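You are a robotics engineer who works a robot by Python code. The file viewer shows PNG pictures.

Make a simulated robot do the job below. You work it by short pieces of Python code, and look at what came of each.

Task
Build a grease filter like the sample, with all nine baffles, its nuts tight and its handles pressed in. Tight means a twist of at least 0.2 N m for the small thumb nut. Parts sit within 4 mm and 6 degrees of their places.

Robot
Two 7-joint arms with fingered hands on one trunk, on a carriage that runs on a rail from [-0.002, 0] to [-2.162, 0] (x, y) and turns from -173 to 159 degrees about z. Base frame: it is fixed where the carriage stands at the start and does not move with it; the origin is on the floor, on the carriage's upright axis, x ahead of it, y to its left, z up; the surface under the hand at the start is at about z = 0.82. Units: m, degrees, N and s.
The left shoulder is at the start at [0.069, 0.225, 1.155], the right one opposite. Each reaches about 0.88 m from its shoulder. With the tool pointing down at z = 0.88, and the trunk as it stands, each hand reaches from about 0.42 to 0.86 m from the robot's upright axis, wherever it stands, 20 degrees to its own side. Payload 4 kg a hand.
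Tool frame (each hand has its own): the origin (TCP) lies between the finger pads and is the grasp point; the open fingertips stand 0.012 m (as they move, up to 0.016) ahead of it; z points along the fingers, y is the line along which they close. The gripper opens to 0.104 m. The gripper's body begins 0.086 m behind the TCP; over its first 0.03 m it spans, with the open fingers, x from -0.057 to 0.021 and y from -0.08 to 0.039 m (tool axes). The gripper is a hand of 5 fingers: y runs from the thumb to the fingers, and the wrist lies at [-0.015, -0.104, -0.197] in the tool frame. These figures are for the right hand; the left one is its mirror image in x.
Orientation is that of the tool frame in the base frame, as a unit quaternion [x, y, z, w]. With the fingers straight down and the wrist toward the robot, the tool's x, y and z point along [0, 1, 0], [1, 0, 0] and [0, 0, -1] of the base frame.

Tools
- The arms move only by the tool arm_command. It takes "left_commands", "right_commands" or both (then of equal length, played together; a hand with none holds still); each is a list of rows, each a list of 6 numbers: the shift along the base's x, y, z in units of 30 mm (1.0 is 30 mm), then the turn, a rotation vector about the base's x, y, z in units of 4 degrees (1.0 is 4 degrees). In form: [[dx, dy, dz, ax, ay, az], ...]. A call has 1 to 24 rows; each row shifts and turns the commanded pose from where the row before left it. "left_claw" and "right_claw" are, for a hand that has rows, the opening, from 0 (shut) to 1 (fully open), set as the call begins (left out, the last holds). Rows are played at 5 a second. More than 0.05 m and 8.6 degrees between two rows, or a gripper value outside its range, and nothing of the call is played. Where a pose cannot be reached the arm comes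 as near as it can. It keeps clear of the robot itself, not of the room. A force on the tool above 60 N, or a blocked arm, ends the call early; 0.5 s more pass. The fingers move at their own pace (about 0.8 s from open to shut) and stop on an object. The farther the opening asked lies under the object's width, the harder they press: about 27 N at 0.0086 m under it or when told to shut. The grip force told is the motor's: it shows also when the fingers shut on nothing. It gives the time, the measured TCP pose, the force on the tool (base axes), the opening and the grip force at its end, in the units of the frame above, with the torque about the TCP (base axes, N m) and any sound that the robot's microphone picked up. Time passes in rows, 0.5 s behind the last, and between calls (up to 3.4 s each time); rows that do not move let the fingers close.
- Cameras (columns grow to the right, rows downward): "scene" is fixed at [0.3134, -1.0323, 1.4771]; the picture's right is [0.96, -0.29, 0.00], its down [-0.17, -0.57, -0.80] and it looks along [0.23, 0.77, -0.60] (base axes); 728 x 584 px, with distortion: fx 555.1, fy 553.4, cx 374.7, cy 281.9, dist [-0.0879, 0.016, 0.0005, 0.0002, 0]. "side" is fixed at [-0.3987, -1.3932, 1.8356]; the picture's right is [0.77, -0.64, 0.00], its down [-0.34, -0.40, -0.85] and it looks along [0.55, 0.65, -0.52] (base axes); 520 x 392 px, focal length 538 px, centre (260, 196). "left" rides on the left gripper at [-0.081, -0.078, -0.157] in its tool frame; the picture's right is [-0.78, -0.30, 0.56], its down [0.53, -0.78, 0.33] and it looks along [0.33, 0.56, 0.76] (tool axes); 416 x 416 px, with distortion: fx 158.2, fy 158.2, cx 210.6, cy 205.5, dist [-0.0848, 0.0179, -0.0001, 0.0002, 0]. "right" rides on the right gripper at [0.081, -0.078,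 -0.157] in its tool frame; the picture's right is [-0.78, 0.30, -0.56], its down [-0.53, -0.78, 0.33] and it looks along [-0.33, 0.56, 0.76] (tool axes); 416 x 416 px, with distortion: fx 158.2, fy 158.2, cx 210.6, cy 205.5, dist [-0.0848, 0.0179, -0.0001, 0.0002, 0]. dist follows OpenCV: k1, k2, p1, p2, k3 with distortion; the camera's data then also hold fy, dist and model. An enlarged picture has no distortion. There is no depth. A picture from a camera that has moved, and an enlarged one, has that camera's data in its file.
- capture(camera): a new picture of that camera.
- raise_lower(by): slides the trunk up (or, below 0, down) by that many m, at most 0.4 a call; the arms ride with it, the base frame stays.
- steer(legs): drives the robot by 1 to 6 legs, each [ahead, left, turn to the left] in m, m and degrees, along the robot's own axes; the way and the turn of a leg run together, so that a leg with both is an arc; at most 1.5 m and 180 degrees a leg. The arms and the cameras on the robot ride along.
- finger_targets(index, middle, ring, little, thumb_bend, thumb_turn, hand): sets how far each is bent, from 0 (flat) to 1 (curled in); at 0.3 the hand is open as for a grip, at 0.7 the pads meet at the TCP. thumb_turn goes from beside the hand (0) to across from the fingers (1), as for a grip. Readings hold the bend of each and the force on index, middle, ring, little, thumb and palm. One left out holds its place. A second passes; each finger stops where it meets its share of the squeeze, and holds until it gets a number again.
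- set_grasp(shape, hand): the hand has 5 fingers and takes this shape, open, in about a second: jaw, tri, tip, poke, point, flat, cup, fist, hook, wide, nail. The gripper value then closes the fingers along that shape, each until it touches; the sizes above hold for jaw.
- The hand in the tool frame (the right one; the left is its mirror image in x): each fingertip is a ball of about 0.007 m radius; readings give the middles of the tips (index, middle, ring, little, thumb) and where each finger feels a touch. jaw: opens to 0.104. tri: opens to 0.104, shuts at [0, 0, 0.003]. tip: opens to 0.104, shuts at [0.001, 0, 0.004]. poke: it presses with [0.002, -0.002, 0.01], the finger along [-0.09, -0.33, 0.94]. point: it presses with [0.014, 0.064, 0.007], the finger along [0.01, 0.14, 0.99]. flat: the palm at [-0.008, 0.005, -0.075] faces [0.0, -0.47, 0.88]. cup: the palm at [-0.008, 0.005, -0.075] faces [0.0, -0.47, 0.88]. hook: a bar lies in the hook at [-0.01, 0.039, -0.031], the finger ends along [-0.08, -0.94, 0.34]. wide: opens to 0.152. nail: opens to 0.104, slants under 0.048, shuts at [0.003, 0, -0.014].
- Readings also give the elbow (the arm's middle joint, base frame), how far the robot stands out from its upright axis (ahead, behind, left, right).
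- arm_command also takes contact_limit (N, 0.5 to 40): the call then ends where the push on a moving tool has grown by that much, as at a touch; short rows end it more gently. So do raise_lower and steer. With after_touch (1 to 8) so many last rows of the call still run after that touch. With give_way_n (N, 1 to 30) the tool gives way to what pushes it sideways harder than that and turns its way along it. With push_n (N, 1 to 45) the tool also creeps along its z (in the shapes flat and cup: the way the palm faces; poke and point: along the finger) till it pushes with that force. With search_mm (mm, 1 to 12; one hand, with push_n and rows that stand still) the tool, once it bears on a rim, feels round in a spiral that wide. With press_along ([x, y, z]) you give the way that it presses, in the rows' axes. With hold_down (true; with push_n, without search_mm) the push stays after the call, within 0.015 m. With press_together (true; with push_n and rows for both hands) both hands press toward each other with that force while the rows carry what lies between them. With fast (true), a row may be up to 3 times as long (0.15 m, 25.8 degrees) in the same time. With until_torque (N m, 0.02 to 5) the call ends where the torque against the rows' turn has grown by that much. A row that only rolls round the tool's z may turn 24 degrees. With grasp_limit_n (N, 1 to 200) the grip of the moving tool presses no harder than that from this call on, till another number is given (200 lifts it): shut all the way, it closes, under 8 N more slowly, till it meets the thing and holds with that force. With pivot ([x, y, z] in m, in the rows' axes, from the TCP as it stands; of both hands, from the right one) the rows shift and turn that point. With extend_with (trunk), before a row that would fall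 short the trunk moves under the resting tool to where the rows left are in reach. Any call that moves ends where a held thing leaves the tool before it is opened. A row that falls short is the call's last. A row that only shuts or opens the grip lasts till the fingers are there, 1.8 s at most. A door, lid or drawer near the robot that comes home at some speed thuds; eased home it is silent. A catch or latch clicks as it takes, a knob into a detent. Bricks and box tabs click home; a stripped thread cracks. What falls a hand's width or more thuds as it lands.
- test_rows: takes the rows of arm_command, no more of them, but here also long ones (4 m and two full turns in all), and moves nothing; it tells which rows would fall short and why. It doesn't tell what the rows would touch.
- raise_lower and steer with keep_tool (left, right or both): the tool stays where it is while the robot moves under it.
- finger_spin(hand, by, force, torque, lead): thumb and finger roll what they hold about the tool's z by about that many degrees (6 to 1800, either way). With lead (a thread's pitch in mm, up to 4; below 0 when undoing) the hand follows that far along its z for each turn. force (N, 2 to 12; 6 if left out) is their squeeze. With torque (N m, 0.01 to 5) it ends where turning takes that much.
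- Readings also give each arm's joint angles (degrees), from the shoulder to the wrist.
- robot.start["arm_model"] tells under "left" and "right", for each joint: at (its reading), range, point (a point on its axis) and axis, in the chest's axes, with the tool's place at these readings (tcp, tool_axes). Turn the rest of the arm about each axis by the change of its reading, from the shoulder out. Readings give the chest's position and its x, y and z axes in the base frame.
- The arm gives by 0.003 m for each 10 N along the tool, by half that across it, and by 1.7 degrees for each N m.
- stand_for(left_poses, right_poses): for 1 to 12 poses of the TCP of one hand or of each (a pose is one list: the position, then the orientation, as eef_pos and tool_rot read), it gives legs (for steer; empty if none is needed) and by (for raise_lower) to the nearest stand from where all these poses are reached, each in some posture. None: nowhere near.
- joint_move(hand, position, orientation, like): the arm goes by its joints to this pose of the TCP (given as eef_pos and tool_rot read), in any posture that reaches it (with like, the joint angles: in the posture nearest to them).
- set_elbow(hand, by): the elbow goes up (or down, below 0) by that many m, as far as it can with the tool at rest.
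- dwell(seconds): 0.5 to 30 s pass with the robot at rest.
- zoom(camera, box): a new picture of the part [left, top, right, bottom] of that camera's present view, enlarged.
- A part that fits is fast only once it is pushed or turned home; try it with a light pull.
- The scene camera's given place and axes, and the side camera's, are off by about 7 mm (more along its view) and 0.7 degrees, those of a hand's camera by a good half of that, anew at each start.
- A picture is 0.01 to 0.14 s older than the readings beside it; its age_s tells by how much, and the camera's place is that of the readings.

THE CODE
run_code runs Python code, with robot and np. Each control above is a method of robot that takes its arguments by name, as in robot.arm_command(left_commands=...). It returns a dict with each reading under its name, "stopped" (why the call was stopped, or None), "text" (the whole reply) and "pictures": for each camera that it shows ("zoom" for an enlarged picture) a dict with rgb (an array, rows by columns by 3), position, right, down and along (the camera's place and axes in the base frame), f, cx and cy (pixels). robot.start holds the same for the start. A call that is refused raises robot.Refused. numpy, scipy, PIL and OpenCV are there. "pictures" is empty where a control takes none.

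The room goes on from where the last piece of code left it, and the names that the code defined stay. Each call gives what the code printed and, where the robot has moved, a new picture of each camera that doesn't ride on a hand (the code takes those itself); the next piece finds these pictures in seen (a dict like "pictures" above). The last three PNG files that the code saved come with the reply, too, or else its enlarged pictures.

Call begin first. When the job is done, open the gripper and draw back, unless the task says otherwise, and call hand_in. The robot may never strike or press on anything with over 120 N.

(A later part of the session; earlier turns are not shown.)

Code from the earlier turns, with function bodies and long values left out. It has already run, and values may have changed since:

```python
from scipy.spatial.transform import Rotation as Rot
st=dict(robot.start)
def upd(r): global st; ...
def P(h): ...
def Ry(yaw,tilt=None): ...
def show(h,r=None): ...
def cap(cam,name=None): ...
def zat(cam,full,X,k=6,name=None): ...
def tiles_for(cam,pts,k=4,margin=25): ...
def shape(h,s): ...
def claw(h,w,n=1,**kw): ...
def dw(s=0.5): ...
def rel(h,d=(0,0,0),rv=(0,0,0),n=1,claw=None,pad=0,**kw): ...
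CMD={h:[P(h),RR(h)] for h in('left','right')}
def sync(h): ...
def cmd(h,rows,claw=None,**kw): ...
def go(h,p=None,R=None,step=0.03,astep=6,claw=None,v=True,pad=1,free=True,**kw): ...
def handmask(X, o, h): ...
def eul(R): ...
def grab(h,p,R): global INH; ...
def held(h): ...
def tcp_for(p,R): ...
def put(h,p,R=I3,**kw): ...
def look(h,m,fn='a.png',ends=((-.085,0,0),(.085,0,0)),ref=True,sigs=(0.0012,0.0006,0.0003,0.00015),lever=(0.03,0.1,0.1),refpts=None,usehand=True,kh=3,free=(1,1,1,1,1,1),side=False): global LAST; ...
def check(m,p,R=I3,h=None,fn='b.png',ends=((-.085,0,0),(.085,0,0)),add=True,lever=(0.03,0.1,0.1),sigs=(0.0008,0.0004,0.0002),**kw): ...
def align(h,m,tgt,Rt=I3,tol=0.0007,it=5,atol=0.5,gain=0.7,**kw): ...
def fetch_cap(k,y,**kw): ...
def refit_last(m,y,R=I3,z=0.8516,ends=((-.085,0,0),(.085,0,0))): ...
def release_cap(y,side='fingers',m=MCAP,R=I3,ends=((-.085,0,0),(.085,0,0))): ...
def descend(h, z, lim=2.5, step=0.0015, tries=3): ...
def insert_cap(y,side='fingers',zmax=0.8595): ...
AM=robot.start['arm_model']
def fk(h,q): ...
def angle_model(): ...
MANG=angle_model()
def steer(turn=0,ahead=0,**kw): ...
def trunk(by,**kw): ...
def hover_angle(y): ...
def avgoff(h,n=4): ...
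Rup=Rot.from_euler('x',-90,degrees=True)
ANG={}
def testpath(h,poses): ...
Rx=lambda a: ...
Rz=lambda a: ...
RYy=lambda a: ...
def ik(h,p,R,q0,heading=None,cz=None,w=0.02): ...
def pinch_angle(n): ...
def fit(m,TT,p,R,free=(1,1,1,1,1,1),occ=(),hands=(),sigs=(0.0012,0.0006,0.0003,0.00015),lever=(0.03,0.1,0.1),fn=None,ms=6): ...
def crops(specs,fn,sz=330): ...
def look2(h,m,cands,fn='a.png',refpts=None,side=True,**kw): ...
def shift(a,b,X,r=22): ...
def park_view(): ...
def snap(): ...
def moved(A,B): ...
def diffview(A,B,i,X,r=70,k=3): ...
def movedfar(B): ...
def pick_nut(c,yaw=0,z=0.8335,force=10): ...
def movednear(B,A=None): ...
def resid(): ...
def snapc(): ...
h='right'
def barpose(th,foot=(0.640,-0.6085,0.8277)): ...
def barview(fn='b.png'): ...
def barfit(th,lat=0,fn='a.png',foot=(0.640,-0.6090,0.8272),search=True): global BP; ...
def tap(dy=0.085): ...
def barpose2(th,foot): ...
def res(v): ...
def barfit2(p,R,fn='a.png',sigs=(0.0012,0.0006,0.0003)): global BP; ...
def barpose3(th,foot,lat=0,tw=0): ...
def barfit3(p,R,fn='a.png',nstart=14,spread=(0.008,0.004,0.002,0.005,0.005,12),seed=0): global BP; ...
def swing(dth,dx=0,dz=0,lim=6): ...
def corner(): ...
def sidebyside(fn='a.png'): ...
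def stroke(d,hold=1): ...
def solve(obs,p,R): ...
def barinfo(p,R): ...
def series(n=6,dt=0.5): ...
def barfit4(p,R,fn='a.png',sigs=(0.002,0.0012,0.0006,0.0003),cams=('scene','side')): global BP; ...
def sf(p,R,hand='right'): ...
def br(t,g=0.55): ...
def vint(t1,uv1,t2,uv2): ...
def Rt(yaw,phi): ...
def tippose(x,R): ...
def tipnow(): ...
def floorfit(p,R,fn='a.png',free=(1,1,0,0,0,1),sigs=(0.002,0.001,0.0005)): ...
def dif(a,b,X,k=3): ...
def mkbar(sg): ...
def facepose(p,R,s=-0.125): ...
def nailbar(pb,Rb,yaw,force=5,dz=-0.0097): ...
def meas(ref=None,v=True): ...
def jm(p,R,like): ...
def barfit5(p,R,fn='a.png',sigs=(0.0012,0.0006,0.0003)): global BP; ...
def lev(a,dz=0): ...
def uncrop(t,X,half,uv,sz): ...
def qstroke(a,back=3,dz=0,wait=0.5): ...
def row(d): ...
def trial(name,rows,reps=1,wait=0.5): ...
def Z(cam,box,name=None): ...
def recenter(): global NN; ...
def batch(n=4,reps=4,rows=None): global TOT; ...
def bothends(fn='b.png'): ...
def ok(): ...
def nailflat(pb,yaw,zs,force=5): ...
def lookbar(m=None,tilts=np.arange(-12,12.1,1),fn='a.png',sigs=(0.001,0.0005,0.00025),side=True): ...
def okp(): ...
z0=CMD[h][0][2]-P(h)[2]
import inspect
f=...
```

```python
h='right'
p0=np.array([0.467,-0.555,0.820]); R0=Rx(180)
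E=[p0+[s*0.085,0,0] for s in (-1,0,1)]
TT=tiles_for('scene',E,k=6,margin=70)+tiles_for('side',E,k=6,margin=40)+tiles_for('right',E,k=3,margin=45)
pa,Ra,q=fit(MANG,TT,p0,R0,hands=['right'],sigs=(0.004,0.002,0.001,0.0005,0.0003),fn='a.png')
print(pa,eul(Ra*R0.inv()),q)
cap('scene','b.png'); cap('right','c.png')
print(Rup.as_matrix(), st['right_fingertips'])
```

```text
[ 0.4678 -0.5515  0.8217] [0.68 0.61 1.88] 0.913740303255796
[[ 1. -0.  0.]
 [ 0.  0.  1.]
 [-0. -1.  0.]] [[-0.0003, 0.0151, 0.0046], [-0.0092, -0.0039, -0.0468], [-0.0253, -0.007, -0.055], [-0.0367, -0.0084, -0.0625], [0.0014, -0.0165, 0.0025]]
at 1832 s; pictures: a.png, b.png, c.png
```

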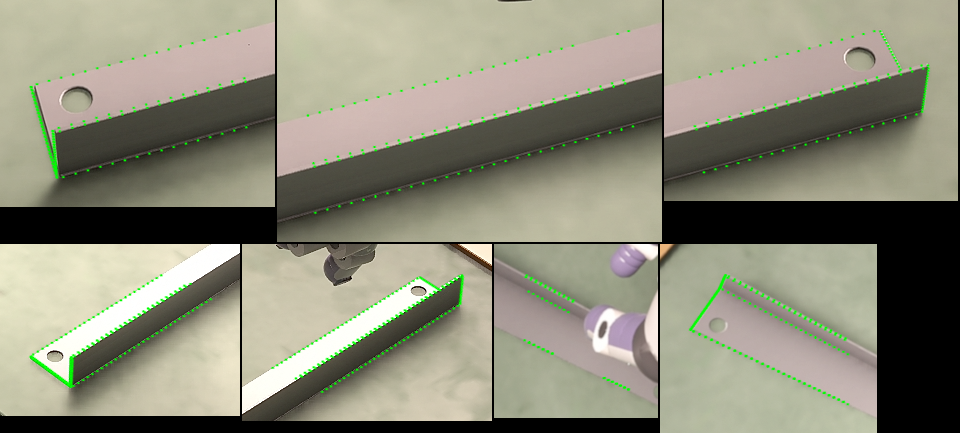

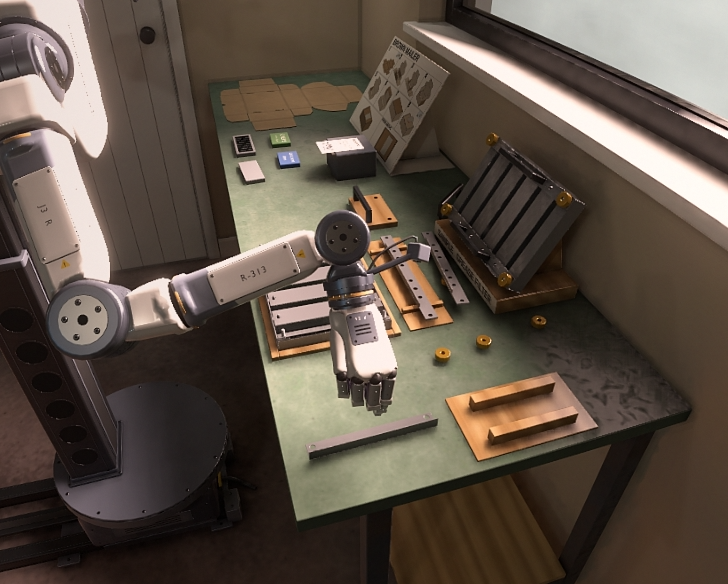

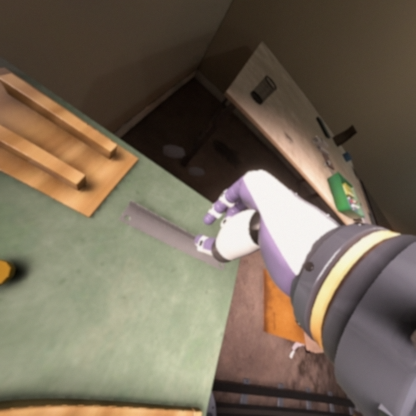

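```python
pa,Ra,q=fit(MANG,TT,np.array([0.4678,-0.5515,0.8202]),Rz(1.9)*R0,free=(1,1,0,0,0,1),hands=['right'],sigs=(0.002,0.001,0.0005,0.0003),fn='a.png')
print(pa,eul(Ra*R0.inv()),q)
shape(h,'poke'); sync(h); dw(); show(h); print(st['right_fingertips'])
go(h,[pa[0],pa[1]-0.008,0.862],Ry(-90)); o=avgoff(h,3); print(o, st['right_fingertips'])
crops([('scene',pa+[0,-0.02,0.02],0.05),('side',pa+[0,-0.02,0.02],0.05),('right',pa+[0,-0.02,0.02],0.05)],'b.png')
```

```text
[ 0.4681 -0.551   0.8202] [0.   0.   1.55] 0.929857611324759
right t 1834.0 p [ 0.4711 -0.5599  0.9018] ypr [-0.1 -0.   0.1] F [-0.1, -0.3, -0.1] T [0.0, 0.02, 0.03] w 0.0 gf 0.0 ff [0.1, 0.1, 0.1, 0.0, 0.0, 0.0] stop None
[[0.0019, 0.0011, 0.0027], [-0.0092, -0.0037, -0.0469], [-0.0252, -0.0067, -0.0547], [-0.0371, -0.0085, -0.0618], [0.0066, -0.0033, -0.0413]]
right t 1837.4 p [ 0.4658 -0.5568  0.8603] ypr [-89.7   0.1   0.2] F [-0.3, 0.0, -0.7] T [0.04, -0.03, 0.0] w 0.0 gf 0.0 ff [0.1, 0.0, 0.0, 0.0, 0.0, 0.0] stop None
[[-0.0004  0.0001 -0.0005]
 [ 0.      0.0003 -0.0016]
 [-0.0002 -0.0009 -0.001 ]]
[-0.0002 -0.0001 -0.001 ] [[0.0019, 0.0011, 0.0027], [-0.0092, -0.0037, -0.0469], [-0.0252, -0.0067, -0.0547], [-0.0371, -0.0085, -0.0618], [0.0059, -0.0026, -0.0406]]
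at 1841 s; pictures: scene, side, a.png, b.png
```

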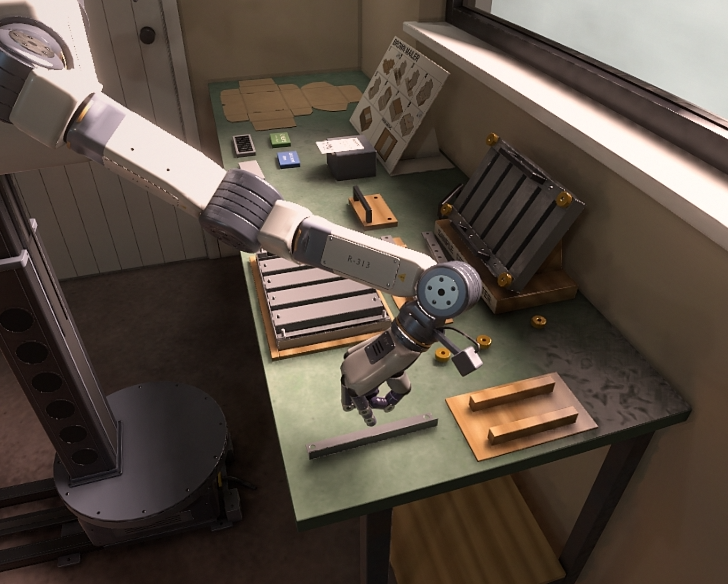

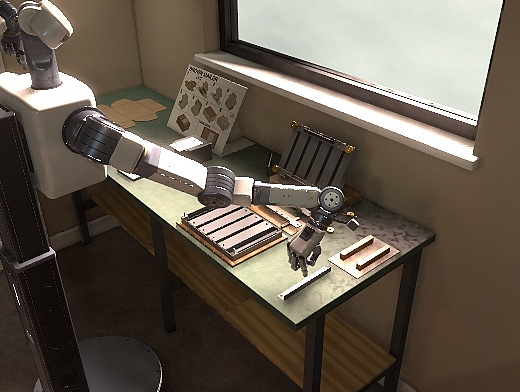

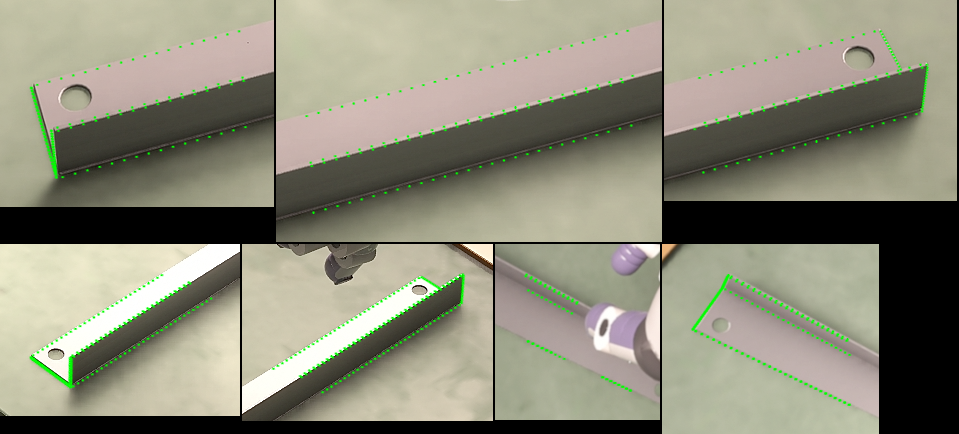

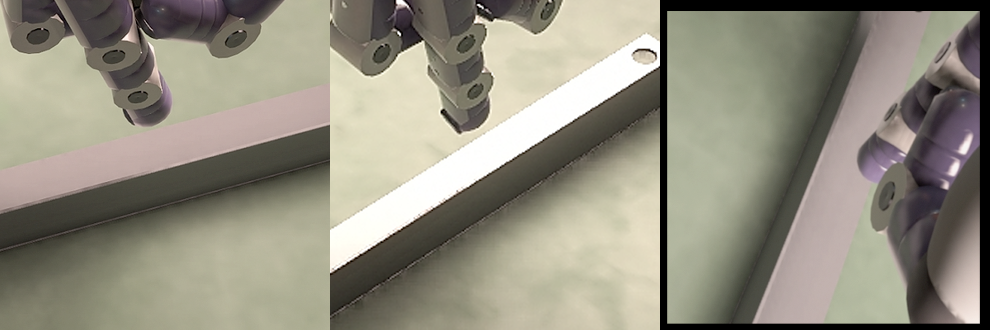

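```python
R0=Rot.from_matrix(np.array([[0,1,0],[1,0,0],[0,0,-1]],float).T)
show(h); print(st['right_joint angles'])
# which globals do my helpers use?
import types
used=set()
for n_,f_ in list(globals().items()):
    if isinstance(f_,types.FunctionType) and f_.__globals__ is globals():
        def names(c):
            s=set(c.co_names)
            for k in c.co_consts:
                if isinstance(k,types.CodeType): s|=names(k)
            return s
        used|={x for x in names(f_.__code__) if x in globals() and not isinstance(globals()[x],(types.FunctionType,types.ModuleType))}
print(sorted(used))
testpath(h,[([0.468,-0.559,0.875],Ry(-178)),([0.468,-0.559,0.875],Ry(-90))])
```

```text
right t 1841.1 p [ 0.4671 -0.5591  0.8604] ypr [-179.6    0.1    0.2] F [-0.1, -0.5, -0.1] T [-0.01, 0.01, -0.03] w 0.0 gf 0.0 ff [0.0, 0.1, 0.0, 0.0, 0.0, 0.0] stop None
[51.8, 16.4, 55.3, 42.8, -61.2, -113.1, 128.5]
['A0', 'A2', 'A4', 'AM', 'ANG', 'BL', 'BP', 'CAL', 'CAPS', 'CMD', 'CT', 'FE', 'FINE', 'FR', 'I3', 'INH', 'LAST', 'LOW', 'MANG', 'MBAR', 'MBAR2', 'MCAP', 'MFR', 'MLOW', 'MREF', 'Model', 'NB', 'NN', 'OBS', 'PIV', 'PLACED', 'R0', 'RA', 'RFB', 'RV', 'Rot', 'Rup', 'SZ', 'S_0', 'T', 'TH', 'TIP', 'TOT', 'XC', 'Xc', 'Xs', 'Z0', 'a', 'b', 'c_', 'f0', 'h', 'pts', 'rng', 'robot', 'st', 'ua', 'ub', 'x', 'xs']
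every row is in reach
at 1841 s; pictures: scene, side
```

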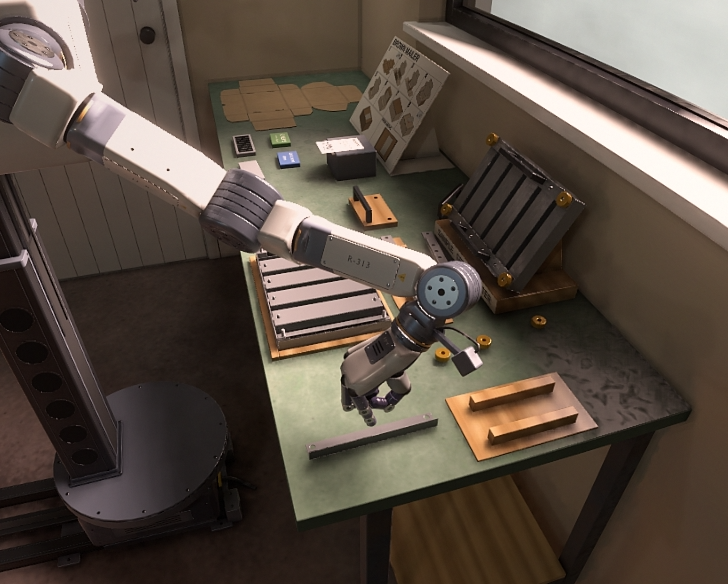

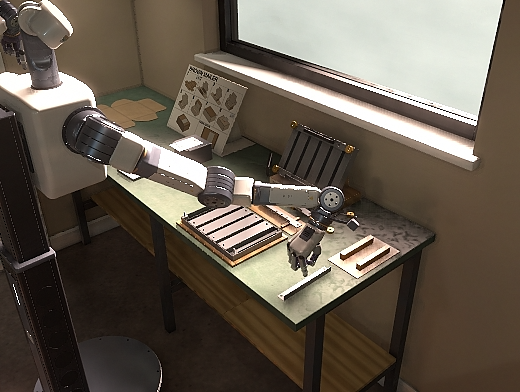

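```python
heel=np.array([0.468,-0.571,0.820])
boff=Ry(-180).apply([0.0019,0.0011,0.0027])
def arcp(th,s=0.022,n_=0.0064):
    t=np.radians(th); f=np.array([0,-np.sin(t),np.cos(t)]); n=np.array([0,np.cos(t),np.sin(t)])
    return heel+f*s+n*n_-boff
sync(h)
go(h,arcp(0,0.030,0.011),Ry(-180),step=0.01); o=avgoff(h,3)
go(h,arcp(0,0.022,0.010)-o,step=0.003,free=False)
def rowsto(pts):
    rows=[];p=CMD[h][0].copy()
    for t in pts: rows.append(list(map(float,np.r_[(t-p)/0.03,0,0,0]))); p=t
    return rows
r=cmd(h,rowsto([arcp(t)-o for t in np.arange(-4,37,4)]),contact_limit=4); show(h)
crops([('scene',heel+[-0.09,0,0.01],0.035),('scene',heel+[0,0,0.02],0.05),('side',heel+[0,0,0.02],0.05)],'b.png')
```

```text
right t 1841.8 p [ 0.4696 -0.5582  0.8536] ypr [179.8   0.3  -0.2] F [0.0, -0.2, 0.2] T [0.02, -0.03, 0.03] w 0.0 gf 0.0 ff [0.1, 0.0, 0.0, 0.0, 0.0, 0.0] stop None
[[-0.0007  0.0012 -0.0018]
 [ 0.0008  0.0008 -0.0015]
 [-0.0014 -0.0004 -0.0021]]
right t 1846.5 p [ 0.4704 -0.5599  0.8446] ypr [179.8   0.3  -0.2] F [-0.1, 0.0, -0.3] T [-0.03, -0.01, 0.01] w 0.0 gf 0.0 ff [0.0, 0.1, 0.0, 0.0, 0.1, 0.0] stop None
right t 1849.1 p [ 0.4701 -0.5775  0.8452] ypr [179.8   0.2  -0.2] F [0.0, 0.1, 0.5] T [0.0, -0.03, 0.03] w 0.0 gf 0.1 ff [0.4, 0.0, 0.0, 0.0, 0.0, 0.0] stop None
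at 1849 s; pictures: scene, side, b.png
```

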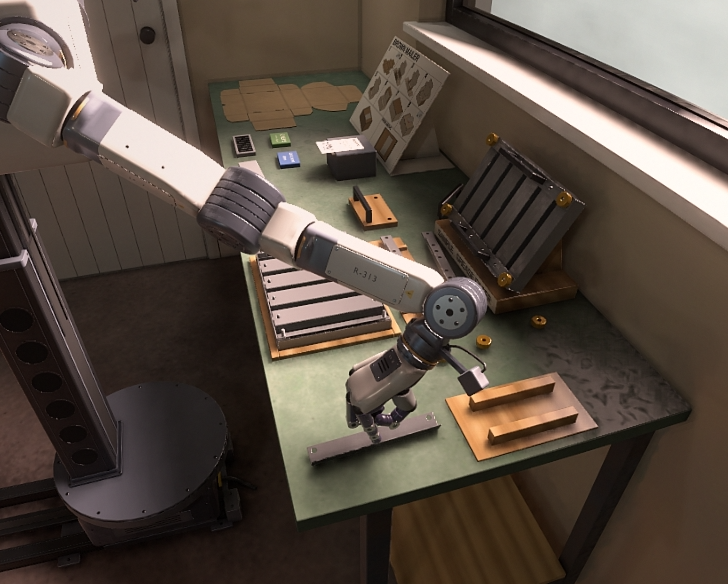

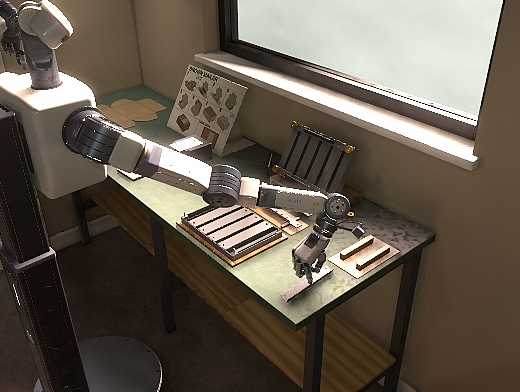

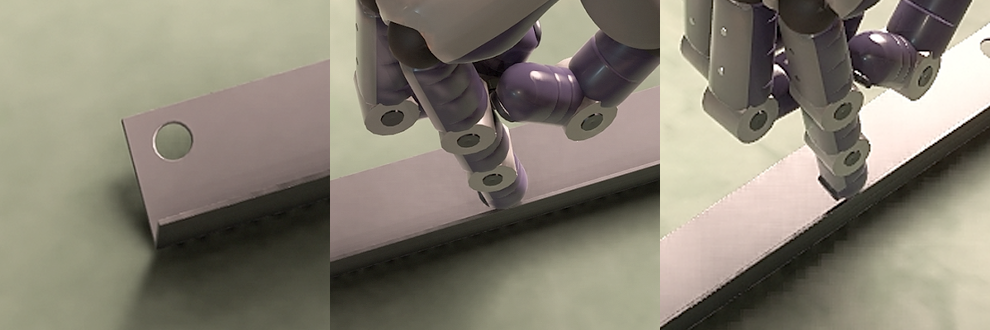

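```python
r=cmd(h,rowsto([arcp(t,0.022-0.002*(t-36)/44)-o for t in np.arange(40,81,4)]),contact_limit=4); show(h)
crops([('scene',heel+[-0.09,0,0.01],0.035),('scene',heel+[0,0,0.02],0.05),('side',heel+[0,0,0.02],0.05)],'b.png')
```

```text
right t 1851.8 p [ 0.4706 -0.5877  0.8324] ypr [179.8   0.3  -0.2] F [0.6, -0.3, 0.9] T [-0.01, -0.03, 0.03] w 0.0 gf 0.1 ff [0.1, 0.0, 0.0, 0.0, 0.0, 0.0] stop None
at 1852 s; pictures: scene, side, b.png
```

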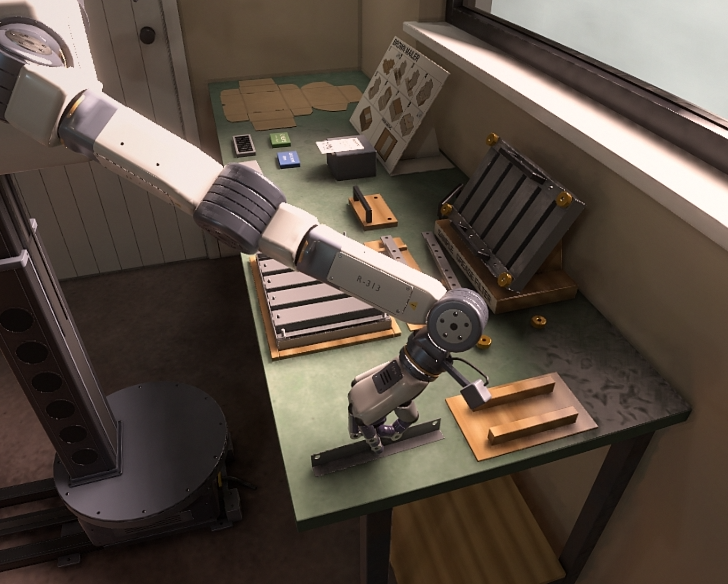

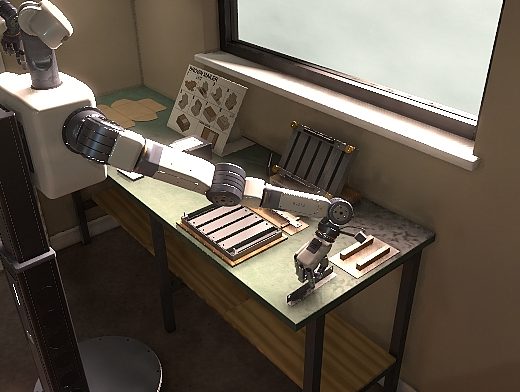

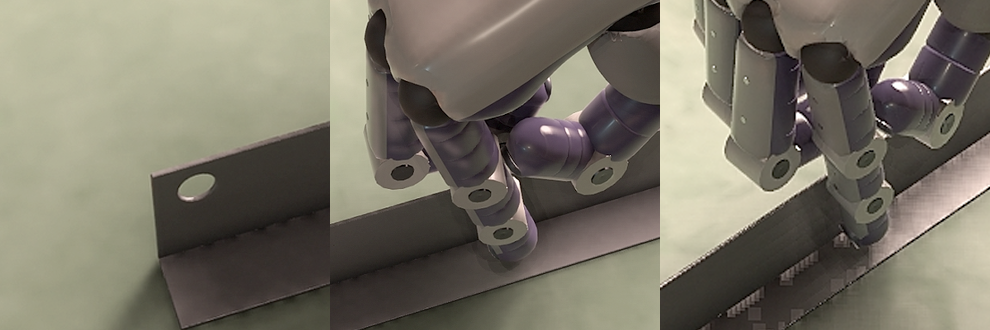

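```python
go(h,CMD[h][0]+[0,-0.003,0.02],step=0.004,free=False)
go(h,[0.468,-0.575,0.92],step=0.02)
testpath(h,[([0.468,-0.571,0.92],Ry(-90))])
go(h,[0.468,-0.571,0.92],Ry(-90))
shape(h,'tip'); claw(h,0.012,3,grasp_limit_n=15); sync(h); show(h); print(st['right_joint angles'])
pg=np.array([0.468,-0.571,0.840])
EE=[pg+[s*0.085,0,0] for s in (-1,0,1)]
TT=tiles_for('scene',EE,k=6,margin=70)+tiles_for('side',EE,k=6,margin=40)+tiles_for('right',EE,k=3,margin=45)
pa,Ra,q=fit(MANG,TT,pg,Rz(1.5)*Rup,free=(1,1,0,0,0,1),hands=['right'],sigs=(0.003,0.002,0.001,0.0005,0.0003),fn='a.png')
print(pa,eul(Ra*Rup.inv()),q)
print(ANG)
```

```text
right t 1853.3 p [ 0.4697 -0.59    0.8526] ypr [179.8   0.3  -0.2] F [-0.5, -0.4, 0.7] T [-0.03, 0.0, 0.0] w 0.0 gf 0.1 ff [0.0, 0.0, 0.0, 0.0, 0.1, 0.1] stop None
right t 1854.7 p [ 0.4691 -0.5748  0.9179] ypr [179.8   0.3  -0.2] F [-0.2, -0.7, 0.6] T [0.01, 0.0, 0.04] w 0.0 gf 0.1 ff [0.1, 0.0, 0.1, 0.0, 0.1, 0.0] stop None
every row is in reach
right t 1858.2 p [ 0.4671 -0.5712  0.9199] ypr [-90.    0.1   0.1] F [0.0, 0.4, 0.0] T [0.01, 0.02, 0.0] w 0.0 gf 0.0 ff [0.0, 0.0, 0.1, 0.1, 0.1, 0.0] stop None
right t 1861.8 p [ 0.4672 -0.5712  0.9198] ypr [-90.2   0.1   0.1] F [-0.5, 1.3, 0.6] T [0.02, 0.06, 0.02] w 0.0134 gf 0.1 ff [0.0, 0.0, 0.1, 0.0, 0.0, 0.1] stop None
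[33.4, -0.2, 50.1, 95.0, -48.2, -83.7, 31.5]
[ 0.4713 -0.5622  0.84  ] [ 0.   -2.01  1.5 ] 0.47331690292620104
{'1': (array([ 0.6943, -0.5299,  0.8464]), Rotation.from_matrix(array([[ 1.    , -0.0065, -0.0047],
                            [ 0.0047,  0.0004,  1.    ],
                            [-0.0065, -1.    ,  0.0005]]))), '2': (array([ 0.696 , -0.596 ,  0.8455]), Rotation.from_matrix(array([[ 1.    , -0.0011, -0.0032],
                            [ 0.0032,  0.0323,  0.9995],
                            [-0.001 , -0.9995,  0.0323]])))}
at 1862 s; pictures: scene, side, a.png
```

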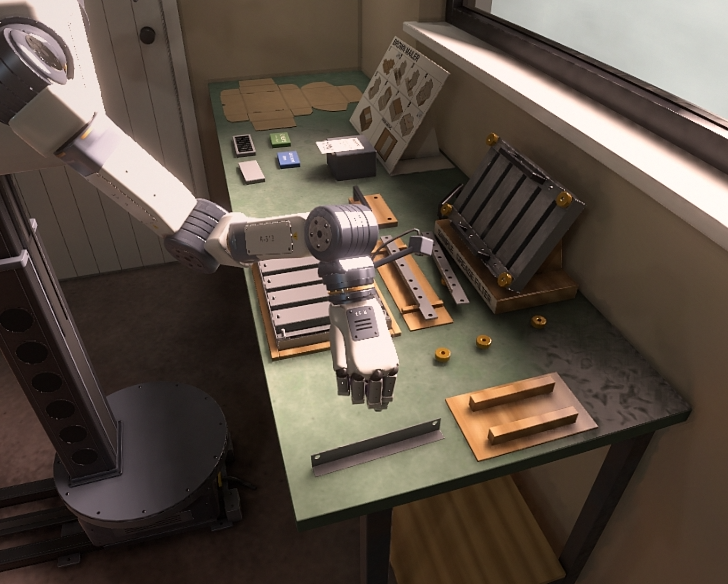

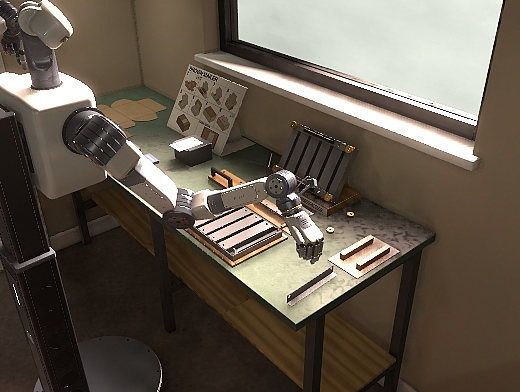

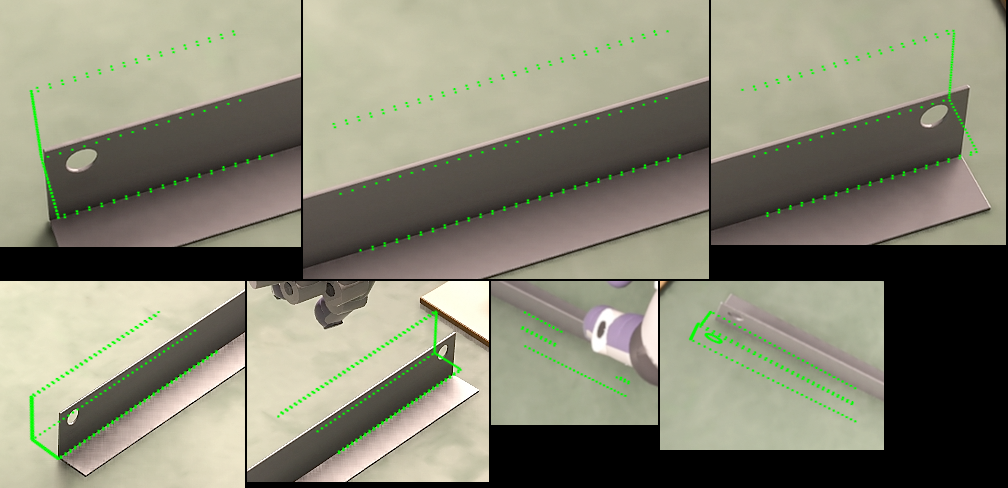

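```python
best=None
for dy in (-0.004,-0.002,0,0.002):
    pa,Ra,q=fit(MANG,TT,pg+[0,dy,0],Rz(1.5)*Rup,hands=['right'],sigs=(0.0012,0.0006,0.0003))
    print(pa,eul(Ra*Rup.inv()),q)
    if best is None or q>best[2]: best=(pa,Ra,q)
pa,Ra,q=fit(MANG,TT,best[0],best[1],hands=['right'],sigs=(0.0006,0.0003),fn='a.png')
print(pa,eul(Ra*Rup.inv()),q)
```

```text
[ 0.4698 -0.5793  0.8401] [-0.65  0.17  3.08] 1.140912459321028
[ 0.4698 -0.5792  0.8401] [-0.72  0.18  3.08] 1.1410345686845467
[ 0.4698 -0.5793  0.8402] [-0.65  0.16  3.08] 1.1407118540940475
[ 0.4698 -0.5793  0.8401] [-0.67  0.17  3.08] 1.141039369013654
[ 0.4698 -0.5792  0.8401] [-0.7   0.17  3.08] 1.1411655026384748
at 1862 s; pictures: a.png
```

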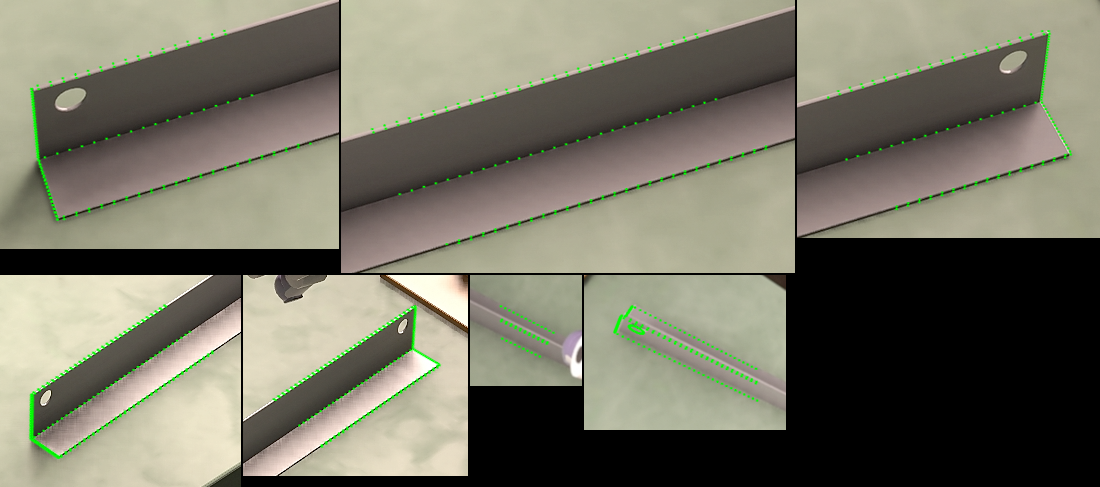

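```python
print({k:v for k,v in st.items() if 'chest' in k or 'base' in k or 'head' in k})
ANG['3']=(pa,Ra)
```

```text
{'robot x, y, heading': [-0.0012, 0.0009, 2.2], 'chest position': [-0.0012, 0.0006, 1.2738], 'chest axes': [[0.9992, 0.0401, 0.0], [-0.0401, 0.9992, 0.0], [0.0, 0.0, 1.0]]}
at 1862 s; pictures: none, as the robot has not moved
```

```python
go(h,[0.47,-0.56,1.08])
steer(18); trunk(-0.113); show(h); show('left')
go(h,[pa[0],pa[1],0.93],Ry(-87)); print(st['right_joint angles'],st['right_elbow'])
Rpl=Rx(-67)*Ry(90)
testpath(h,[([pa[0],pa[1],0.845],Ry(-87)),([pa[0],pa[1],0.96],Ry(-87)),([0.50,-0.35,0.97],Ry(0)),([0.47,-0.15,0.97],Ry(90)),([0.466,-0.072,0.95],Rpl),([0.466,-0.072,0.865],Rpl)])
qq=np.array(st['right_joint angles'],float)
for p_,R_ in [([0.50,-0.35,0.97],Ry(0)),([0.48,-0.25,0.97],Ry(45)),([0.47,-0.15,0.97],Ry(90)),([0.466,-0.11,0.96],Rx(-35)*Ry(90)),([0.466,-0.072,0.95],Rpl),([0.466,-0.072,0.865],Rpl)]:
    qq,e_,el=ik(h,p_,R_,qq); print(qq,e_,el)
print(AM[h]['range'])
```

```text
right t 1863.7 p [ 0.4677 -0.5597  1.0799] ypr [-90.2   0.1   0.1] F [0.8, -0.1, -0.4] T [-0.01, -0.03, -0.05] w 0.0139 gf 0.1 ff [0.1, 0.1, 0.1, 0.0, 0.0, 0.0] stop None
[-0.0004, 0.0002, 20.1] None
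[]
[-0.0005, 0.0005, 1.1626] None
[]
right t 1866.9 p [ 0.6172 -0.3891  0.9655] ypr [-72.3   0.   -0. ] F [-0.3, 0.2, -0.1] T [0.02, -0.03, 0.01] w 0.0139 gf 0.1 ff [0.0, 0.0, 0.1, 0.0, 0.1, 0.0] stop None
left t 1866.9 p [-0.0228  0.6777  1.129 ] ypr [95.3  0.   0.2] F [-0.6, 0.6, 0.2] T [0.03, 0.02, -0.04] w 0.0538 gf 0.1 ff [0.1, 0.0, 0.1, 0.1, 0.0, 0.0] stop None
right t 1869.2 p [ 0.4705 -0.5788  0.9289] ypr [-87.   -0.1   0.1] F [0.3, -0.3, 0.7] T [0.0, 0.01, 0.0] w 0.0139 gf 0.1 ff [0.1, 0.0, 0.1, 0.0, 0.0, 0.0] stop None
[37.8, 19.9, 67.4, 107.3, -46.5, -96.8, 9.0] [0.3731, -0.2448, 0.9192]
right hand would fall short: row 18, 19, 20, 21, 22, 23, 24 (row 18: the arm would meet the robot's body; short by 0.023 m and 18.0 degrees; another posture of the arm reaches the last pose; with extend_with the robot looks for a place from which the rows are in reach)
[  70.   -4.   76.  131.  -42. -115.  -86.] 0.0 [ 0.442 -0.07   1.05 ]
[  94.  -14.   92.  131.  -68. -115. -137.] 0.0 [ 0.436 -0.015  1.187]
[ 114.  -23.  113.  123.  -92. -103. -164.] 0.0 [0.38  0.024 1.287]
[ 139.  -23.  147.  119. -118.  -57. -131.] 35.5 [0.309 0.005 1.39 ]
[ 119.  -23.  147.   86. -149.  -75.  -85.] 108.5 [0.368 0.027 1.304]
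[ 106.  -23.  147.   78. -148.  -70.  -79.] 103.2 [0.392 0.036 1.233]
[[-66.0, 170.0], [-23.0, 147.0], [-147.0, 147.0], [2.0, 144.0], [-164.0, 164.0], [-115.0, 115.0], [-172.0, 172.0]]
at 1869 s; pictures: scene, side
```

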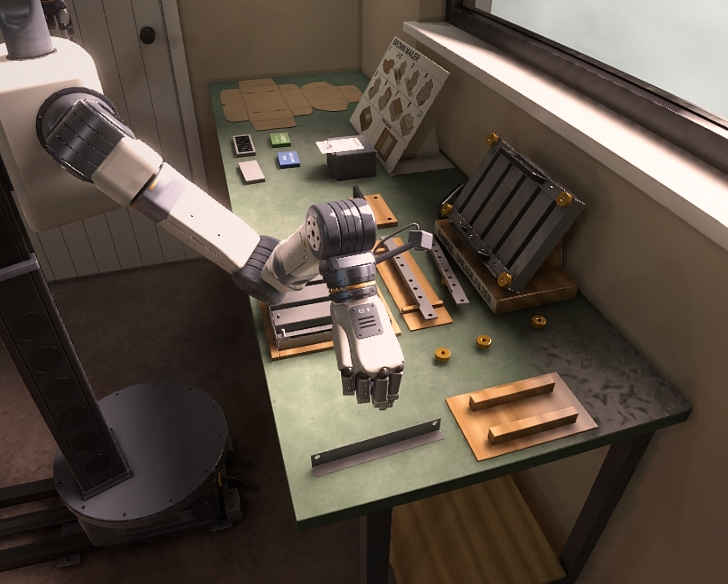

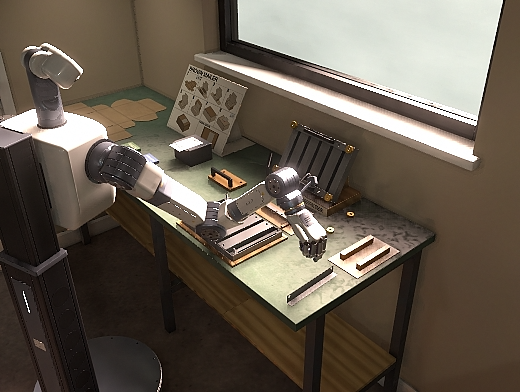

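```python
r=upd(robot.set_elbow(hand=h,by=0.15)); sync(h); show(h); print(st['right_joint angles'],st['right_elbow'])
print(r['text'][:600])
```

```text
right t 1870.7 p [ 0.4703 -0.5789  0.9287] ypr [-87.   -0.1   0.1] F [-0.5, -0.5, -0.1] T [-0.03, 0.01, 0.01] w 0.0139 gf 0.0 ff [0.1, 0.1, 0.0, 0.0, 0.1, 0.0] stop None
[73.4, 11.6, 87.0, 107.3, -69.5, -64.4, -10.8] [0.4703, -0.1612, 1.0725]
time: 1870.7
left_eef_pos: [-0.0223, 0.6783, 1.1281]
left_tool_rot: [-0.046, 0.999, 0.002, -0.001]
left_wrist_force: [1.5, -1.0, 0.3]
left_wrist_torque: [-0.03, 0.0, -0.03]
left_gripper_width: 0.0538
left_finger_force: 0.1
left_shape: tri
left_bend: [0.49, 0.49, 0.95, 0.96, 0.49, 1.0]
left_finger forces: [0.0, 0.1, 0.0, 0.1, 0.1, 0.0]
left_fingertips: [[-0.0086, 0.0335, 0.0044], [0.0095, 0.034, 0.004], [0.0257, -0.0072, -0.056], [0.0357, -0.0075, -0.0617], [0.0004, -0.0354, 0.0025]]
left_joint angles: [81.9, 127.5, -56.2, 118.1, 73.2, -95.9, 62.0]
left_elbow: [-0.2856, 0.432, 1.2038]
right_eef
at 1871 s; pictures: scene, side
```

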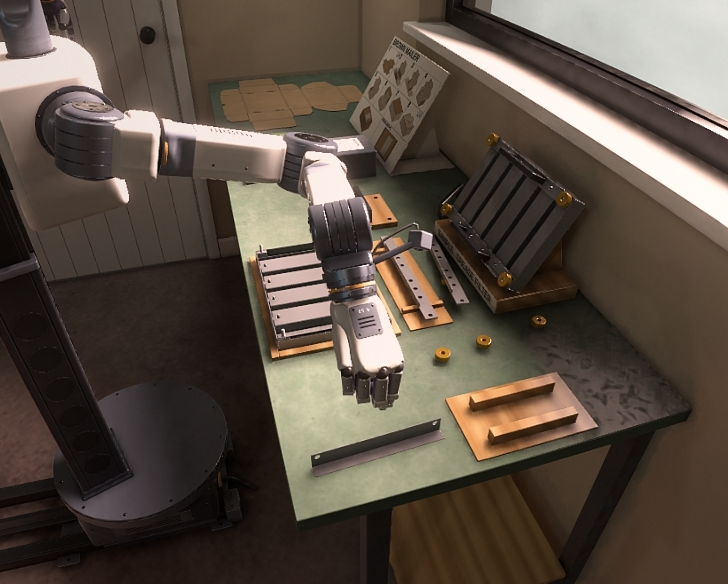

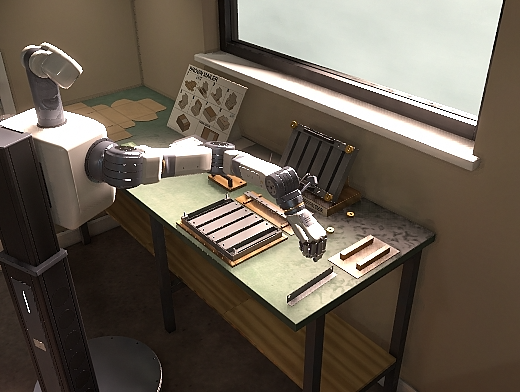

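```python
rg_=np.array(AM[h]['range']); rs=np.random.RandomState(0)
def sols(p_,R_,n=40,heading=None,cz=None,hh='right'):
    out=[]; rg=np.array(AM[hh]['range'])
    for i in range(n):
        q0_=rs.uniform(rg[:,0]*0.8,rg[:,1]*0.8); q0_[1]=rs.uniform(0,85)
        qq,e_,el=ik(hh,p_,R_,q0_,heading,cz)
        mg=np.minimum(qq-rg[:,0],rg[:,1]-qq).min()
        if e_<0.5 and qq[1]<95: out.append((qq,mg,el))
    out.sort(key=lambda s:(np.sign(s[0][5]),s[0][2]))
    last=None
    for qq,mg,el in out:
        if last is not None and np.abs(qq-last).max()<10: continue
        print('  ',qq,int(mg),el); last=qq
    return out
print('pick'); s1=sols([0.47,-0.579,0.845],Ry(-87))
print('place'); s2=sols([0.466,-0.072,0.865],Rpl)
```

```text
pick
   [ -22.   42.   49.  104.   10. -103.   71.] 12 [ 0.15  -0.438  0.935]
   [-50.  58.  50. 104.  33. -94.  95.] 16 [ 0.13  -0.507  1.048]
   [  -9.   34.   52.  104.   -3. -104.   57.] 11 [ 0.181 -0.387  0.892]
   [-60.  62.  53. 104.  38. -90. 100.] 6 [ 0.134 -0.518  1.082]
   [  -7.   32.   53.  104.   -5. -104.   54.] 11 [ 0.187 -0.378  0.886]
   [ 26.  15.  69. 104. -37. -90.  20.] 25 [ 0.315 -0.237  0.876]
   [ 36.  12.  76. 104. -46. -82.  11.] 33 [ 0.359 -0.201  0.903]
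   [ 54.   9.  88. 104. -56. -68.  -1.] 32 [ 0.422 -0.164  0.972]
   [ 72.  10. 100. 104. -64. -52. -12.] 33 [ 0.464 -0.156  1.059]
   [ 85.  14. 108. 104. -69. -39. -19.] 37 [ 0.48  -0.169  1.131]
   [119.  31. 126. 104. -28.  -4. -90.] 21 [ 0.445 -0.275  1.292]
   [ 121.   32.  127.  104.    6.   -4. -127.] 20 [ 0.439 -0.285  1.3  ]
   [ 121.   32.  127.  104.   -5.   -4. -115.] 20 [ 0.441 -0.282  1.298]
   [ 122.   33.  128.  104.   25.   -4. -146.] 19 [ 0.436 -0.29   1.303]
   [ -66.   64.   56.  104. -140.   88.  -77.] 0 [ 0.137 -0.521  1.099]
   [   3.   26.   57.  104.  164.  102. -137.] 0 [ 0.221 -0.334  0.868]
   [  34.   12.   75.  104.  136.   84. -167.] 5 [ 0.35  -0.209  0.895]
   [113.  27. 124. 104. 116.  10. 131.] 23 [ 0.46 -0.25  1.27]
place
   [ 104.   22. -131.  103.   99.  -83.    3.] 16 [ 0.476 -0.188  1.23 ]
   [  93.   29. -116.  103.   89.  -96.    4.] 19 [ 0.481 -0.223  1.171]
   [  72.   33.  -89.  103.   73. -115.    0.] 0 [ 0.464 -0.25   1.072]
at 1871 s; pictures: none, as the robot has not moved
```

```python
print('mid'); s1=sols([0.54,-0.40,1.02],Ry(-20))
print('mid2'); s1=sols([0.52,-0.20,1.0],Ry(60))
print('pick hd0'); s1=sols([0.47,-0.579,0.845],Ry(-87),heading=0,cz=1.22)
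print('place cz1.22'); s2=sols([0.466,-0.072,0.865],Rpl,cz=1.22)
print('place hd 35'); s2=sols([0.466,-0.072,0.865],Rpl,heading=35)
```

```text
mid
   [   4.   49.   45.  122.   37. -115.   23.] 0 [ 0.261 -0.427  0.954]
   [  -6.   55.   47.  122.   44. -109.   30.] 6 [ 0.236 -0.457  0.98 ]
   [ -18.   60.   52.  122.   50. -103.   37.] 12 [ 0.213 -0.484  1.014]
   [  60.    6.   60.  122.  -37. -115.  -52.] 0 [ 0.439 -0.138  1.005]
   [-47.  68.  70. 122.  59. -90.  46.] 19 [ 0.18  -0.516  1.084]
   [ 92.  -5.  81. 122. -60. -88. -76.] 18 [ 0.458 -0.061  1.179]
   [110.  -6.  94. 122. -68. -71. -84.] 17 [ 0.438 -0.064  1.279]
   [ 170.   22.  131.  122.  -50.   -2. -143.] 0 [ 0.253 -0.297  1.467]
   [ -14.   59.   51.  122. -131.  105. -145.] 10 [ 0.219 -0.477  1.004]
   [ 72.   0.  68. 122. 132. 105. 117.] 10 [ 0.455 -0.095  1.069]
   [ 96.  -6.  85. 122. 117.  84. 102.] 17 [ 0.455 -0.059  1.204]
mid2
   [  6.  61.  22. 121.  86. -92. -14.] 23 [ 0.278 -0.457  1.007]
   [  20.   40.   25.  121.   73. -115.  -18.] 0 [ 0.316 -0.363  0.93 ]
   [-33.  81.  44. 121.  98. -67. -15.] 23 [ 0.25  -0.508  1.124]
   [  99.  -20.   92.  121.  -73. -115. -136.] 0 [0.412 0.015 1.213]
   [ 128.  -12.  119.  121.  -90.  -84. -141.] 11 [ 0.378 -0.045  1.365]
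   [ 158.   16.  145.  121. -117.  -42. -130.] 2 [ 0.306 -0.237  1.459]
   [  4.  63.  22. 121. -93.  89. 166.] 6 [ 0.274 -0.464  1.017]
   [  20.   40.   25.  121. -107.  115.  162.] 0 [ 0.316 -0.363  0.93 ]
   [ -7.  73.  25. 121. -87.  78. 166.] 6 [ 0.26  -0.492  1.07 ]
   [-32.  81.  43. 121. -82.  68. 165.] 7 [ 0.25  -0.508  1.123]
   [ 99. -20.  92. 121. 107. 115.  44.] 0 [0.412 0.015 1.213]
   [117. -17. 109. 121.  97.  96.  40.] 6 [ 0.394 -0.011  1.31 ]
   [138.  -6. 128. 121.  84.  72.  40.] 17 [ 0.359 -0.089  1.408]
   [161.  20. 147. 121.  56.  38.  54.] 0 [ 0.297 -0.266  1.458]
pick hd0
   [ 108.   67. -147.   92.   58.  -67.  127.] 0 [ 0.21  -0.534  1.248]
   [ 70.  75. -97.  92.  47. -79. 117.] 36 [ 0.17  -0.548  1.182]
   [ 59.  75. -82.  92.  45. -81. 115.] 34 [ 0.163 -0.548  1.166]
   [ 47.  74. -68.  92.  42. -83. 113.] 32 [ 0.156 -0.547  1.15 ]
   [ 21.  66. -31.  92.  31. -91. 103.] 24 [ 0.138 -0.532  1.09 ]
   [ 16.  62. -21.  92.  26. -93.  98.] 22 [ 0.133 -0.521  1.064]
   [ 11.  47.  -1.  92.  10. -98.  83.] 17 [ 0.132 -0.473  0.995]
   [ 28.   3.  42.  92. -41. -84.  36.] 26 [ 0.242 -0.259  0.929]
   [ 37.  -4.  54.  92. -50. -76.  27.] 19 [ 0.281 -0.218  0.954]
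   [  96.   -2.  130.   92. -102.  -13.    6.] 17 [ 0.409 -0.23   1.244]
   [105.   8. 143.  92. 164.  -4.  89.] 0 [ 0.397 -0.282  1.292]
   [  80.   74. -108.   92. -130.   77.  -61.] 34 [ 0.177 -0.547  1.194]
   [  68.   75.  -94.   92. -133.   79.  -63.] 31 [ 0.169 -0.548  1.179]
   [  53.   74.  -75.   92. -136.   82.  -66.] 28 [ 0.16  -0.547  1.158]
   [  17.   63.  -24.   92. -152.   92.  -80.] 12 [ 0.134 -0.525  1.072]
   [  15.   24.   20.   92.  164.   97. -122.] 0 [ 0.168 -0.372  0.929]
   [  23.   10.   34.   92.  147.   90. -137.] 17 [ 0.215 -0.295  0.92 ]
   [  30.    1.   46.   92.  137.   82. -147.] 24 [ 0.253 -0.246  0.934]
   [  70.  -13.   97.   92.  105.   43. -172.] 0 [ 0.384 -0.168  1.105]
place cz1.22
   [ 106.   11. -147.   98.  106.  -66.    1.] 0 [ 0.468 -0.123  1.295]
   [  94.   23. -127.   98.   90.  -84.    4.] 20 [ 0.482 -0.19   1.228]
   [  85.   28. -116.   98.   83.  -93.    3.] 22 [ 0.48  -0.216  1.185]
   [  61.   31.  -83.   98.   62. -115.   -4.] 0 [ 0.444 -0.248  1.075]
place hd 35
   [ 105.   46. -133.  116.   92.  -86.   10.] 14 [ 0.518 -0.195  1.217]
   [  72.   55.  -91.  116.   77. -110.    8.] 5 [ 0.503 -0.246  1.097]
   [  64.   54.  -81.  116.   74. -115.    7.] 0 [ 0.495 -0.25   1.072]
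   [ 114.   37. -147.  116.  -81.   74. -171.] 0 [ 0.511 -0.156  1.264]
   [ 103.   47. -130.  116.  -89.   88. -170.] 2 [ 0.518 -0.202  1.206]
   [  78.   54.  -99.  116. -100.  106. -171.] 1 [ 0.509 -0.24   1.118]
at 1871 s; pictures: none, as the robot has not moved
```

```python
PATH=[([0.47,-0.579,0.845],Ry(-87)),([0.47,-0.579,0.95],Ry(-87)),([0.50,-0.50,0.96],Ry(-45)),([0.53,-0.40,0.96],Ry(0)),([0.52,-0.30,0.96],Ry(45)),([0.49,-0.20,0.96],Ry(90)),([0.47,-0.14,0.95],Rx(-35)*Ry(90)),([0.466,-0.072,0.94],Rpl),([0.466,-0.072,0.865],Rpl),([0.466,-0.045,0.875],Rpl)]
for hd,cz in [(0,1.2),(5,1.18),(10,1.18),(-10,1.18)]:
    print(hd,cz); qq=np.array([60,75,-82,92,45,-81,115.])
    for p_,R_ in PATH:
        qq,e_,el=ik(h,p_,R_,qq,hd,cz); print('  ',qq,e_,el)
```

```text
0 1.2
   [ 61.  76. -82.  93.  46. -83. 114.] 0.0 [ 0.158 -0.55   1.153]
   [ 70.  81. -76.  99.  50. -95. 106.] 0.0 [ 0.141 -0.557  1.179]
   [ 70.  84. -76. 111.  50. -75.  78.] 0.0 [ 0.121 -0.561  1.186]
   [ 70.  81. -76. 111.  64. -55.  38.] 0.0 [ 0.139 -0.558  1.18 ]
   [ 68.  73. -72. 108.  92. -53. -14.] 0.0 [ 0.179 -0.545  1.163]
   [ 69.  58. -69. 102. 108. -70. -52.] 0.0 [ 0.254 -0.503  1.135]
   [ 81.  35. -84. 105.  84. -91. -20.] 0.0 [ 0.355 -0.405  1.159]
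   [  84.    6.  -98.   85.   80. -111.  -10.] 0.0 [ 0.407 -0.239  1.163]
   [  78.    4. -103.   80.   74. -104.  -11.] 0.0 [ 0.401 -0.229  1.125]
   [  78.   -0. -102.   76.   75. -106.  -11.] 0.0 [ 0.401 -0.204  1.128]
5 1.18
   [ 60.  85. -82.  98.  49. -82. 115.] 0.0 [ 0.16  -0.55   1.159]
   [ 68.  90. -74. 102.  53. -95. 105.] 0.0 [ 0.14  -0.555  1.177]
   [ 69.  93. -73. 114.  53. -74.  77.] 0.0 [ 0.12  -0.557  1.185]
   [ 69.  90. -73. 114.  67. -55.  37.] 0.0 [ 0.138 -0.555  1.179]
   [ 68.  82. -70. 111.  95. -53. -14.] 0.0 [ 0.18  -0.546  1.162]
   [ 69.  66. -68. 107. 111. -70. -50.] 0.0 [ 0.259 -0.509  1.132]
   [ 82.  43. -82. 110.  86. -93. -18.] 0.0 [ 0.368 -0.41   1.148]
   [  85.   13.  -96.   91.   82. -113.   -7.] 0.0 [ 0.427 -0.245  1.151]
   [  79.   11. -101.   87.   76. -107.   -7.] 0.0 [ 0.422 -0.237  1.114]
   [  80.    7. -100.   83.   77. -108.   -7.] 0.0 [ 0.423 -0.212  1.117]
10 1.18
   [ 58.  93. -84. 100.  50. -78. 117.] 0.0 [ 0.169 -0.544  1.181]
   [ 65.  98. -74. 105.  55. -91. 106.] 0.0 [ 0.141 -0.548  1.198]
   [ 66. 102. -74. 116.  55. -70.  79.] 0.0 [ 0.119 -0.549  1.207]
   [ 67.  99. -73. 117.  69. -51.  37.] 0.0 [ 0.137 -0.548  1.199]
   [ 68.  91. -73. 114.  98. -50. -16.] 0.0 [ 0.179 -0.542  1.181]
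   [ 69.  76. -70. 110. 113. -67. -52.] 0.0 [ 0.261 -0.512  1.15 ]
   [ 82.  50. -82. 115.  87. -92. -16.] 0.0 [ 0.378 -0.414  1.152]
   [  85.   20.  -96.   96.   83. -113.   -3.] 0.0 [ 0.444 -0.247  1.152]
   [  79.   18. -100.   92.   77. -107.   -4.] 0.0 [ 0.44  -0.24   1.115]
   [  80.   14.  -99.   89.   78. -108.   -4.] 0.0 [ 0.442 -0.215  1.117]
-10 1.18
   [ 67.  61. -82.  88.  44. -88. 108.] 0.0 [ 0.145 -0.547  1.113]
   [ 77.  64. -78.  92.  48. -99. 102.] 0.0 [ 0.139 -0.554  1.146]
   [ 77.  67. -78. 104.  50. -80.  74.] 0.0 [ 0.12  -0.561  1.152]
   [ 76.  64. -77. 104.  65. -61.  34.] 0.0 [ 0.137 -0.555  1.146]
   [ 73.  56. -71. 100.  90. -60. -15.] 0.0 [ 0.176 -0.536  1.126]
   [ 72.  41. -69.  93. 106. -77. -52.] 0.0 [ 0.246 -0.486  1.106]
   [ 84.  21. -84.  96.  86. -92. -26.] 0.0 [ 0.329 -0.392  1.151]
   [  87.   -8.  -98.   75.   80. -110.  -18.] 0.0 [ 0.369 -0.228  1.161]
   [  80.   -9. -104.   70.   75. -104.  -19.] 0.0 [ 0.364 -0.218  1.12 ]
   [  81.  -14. -103.   66.   76. -105.  -19.] 0.0 [ 0.362 -0.193  1.122]
at 1871 s; pictures: none, as the robot has not moved
```

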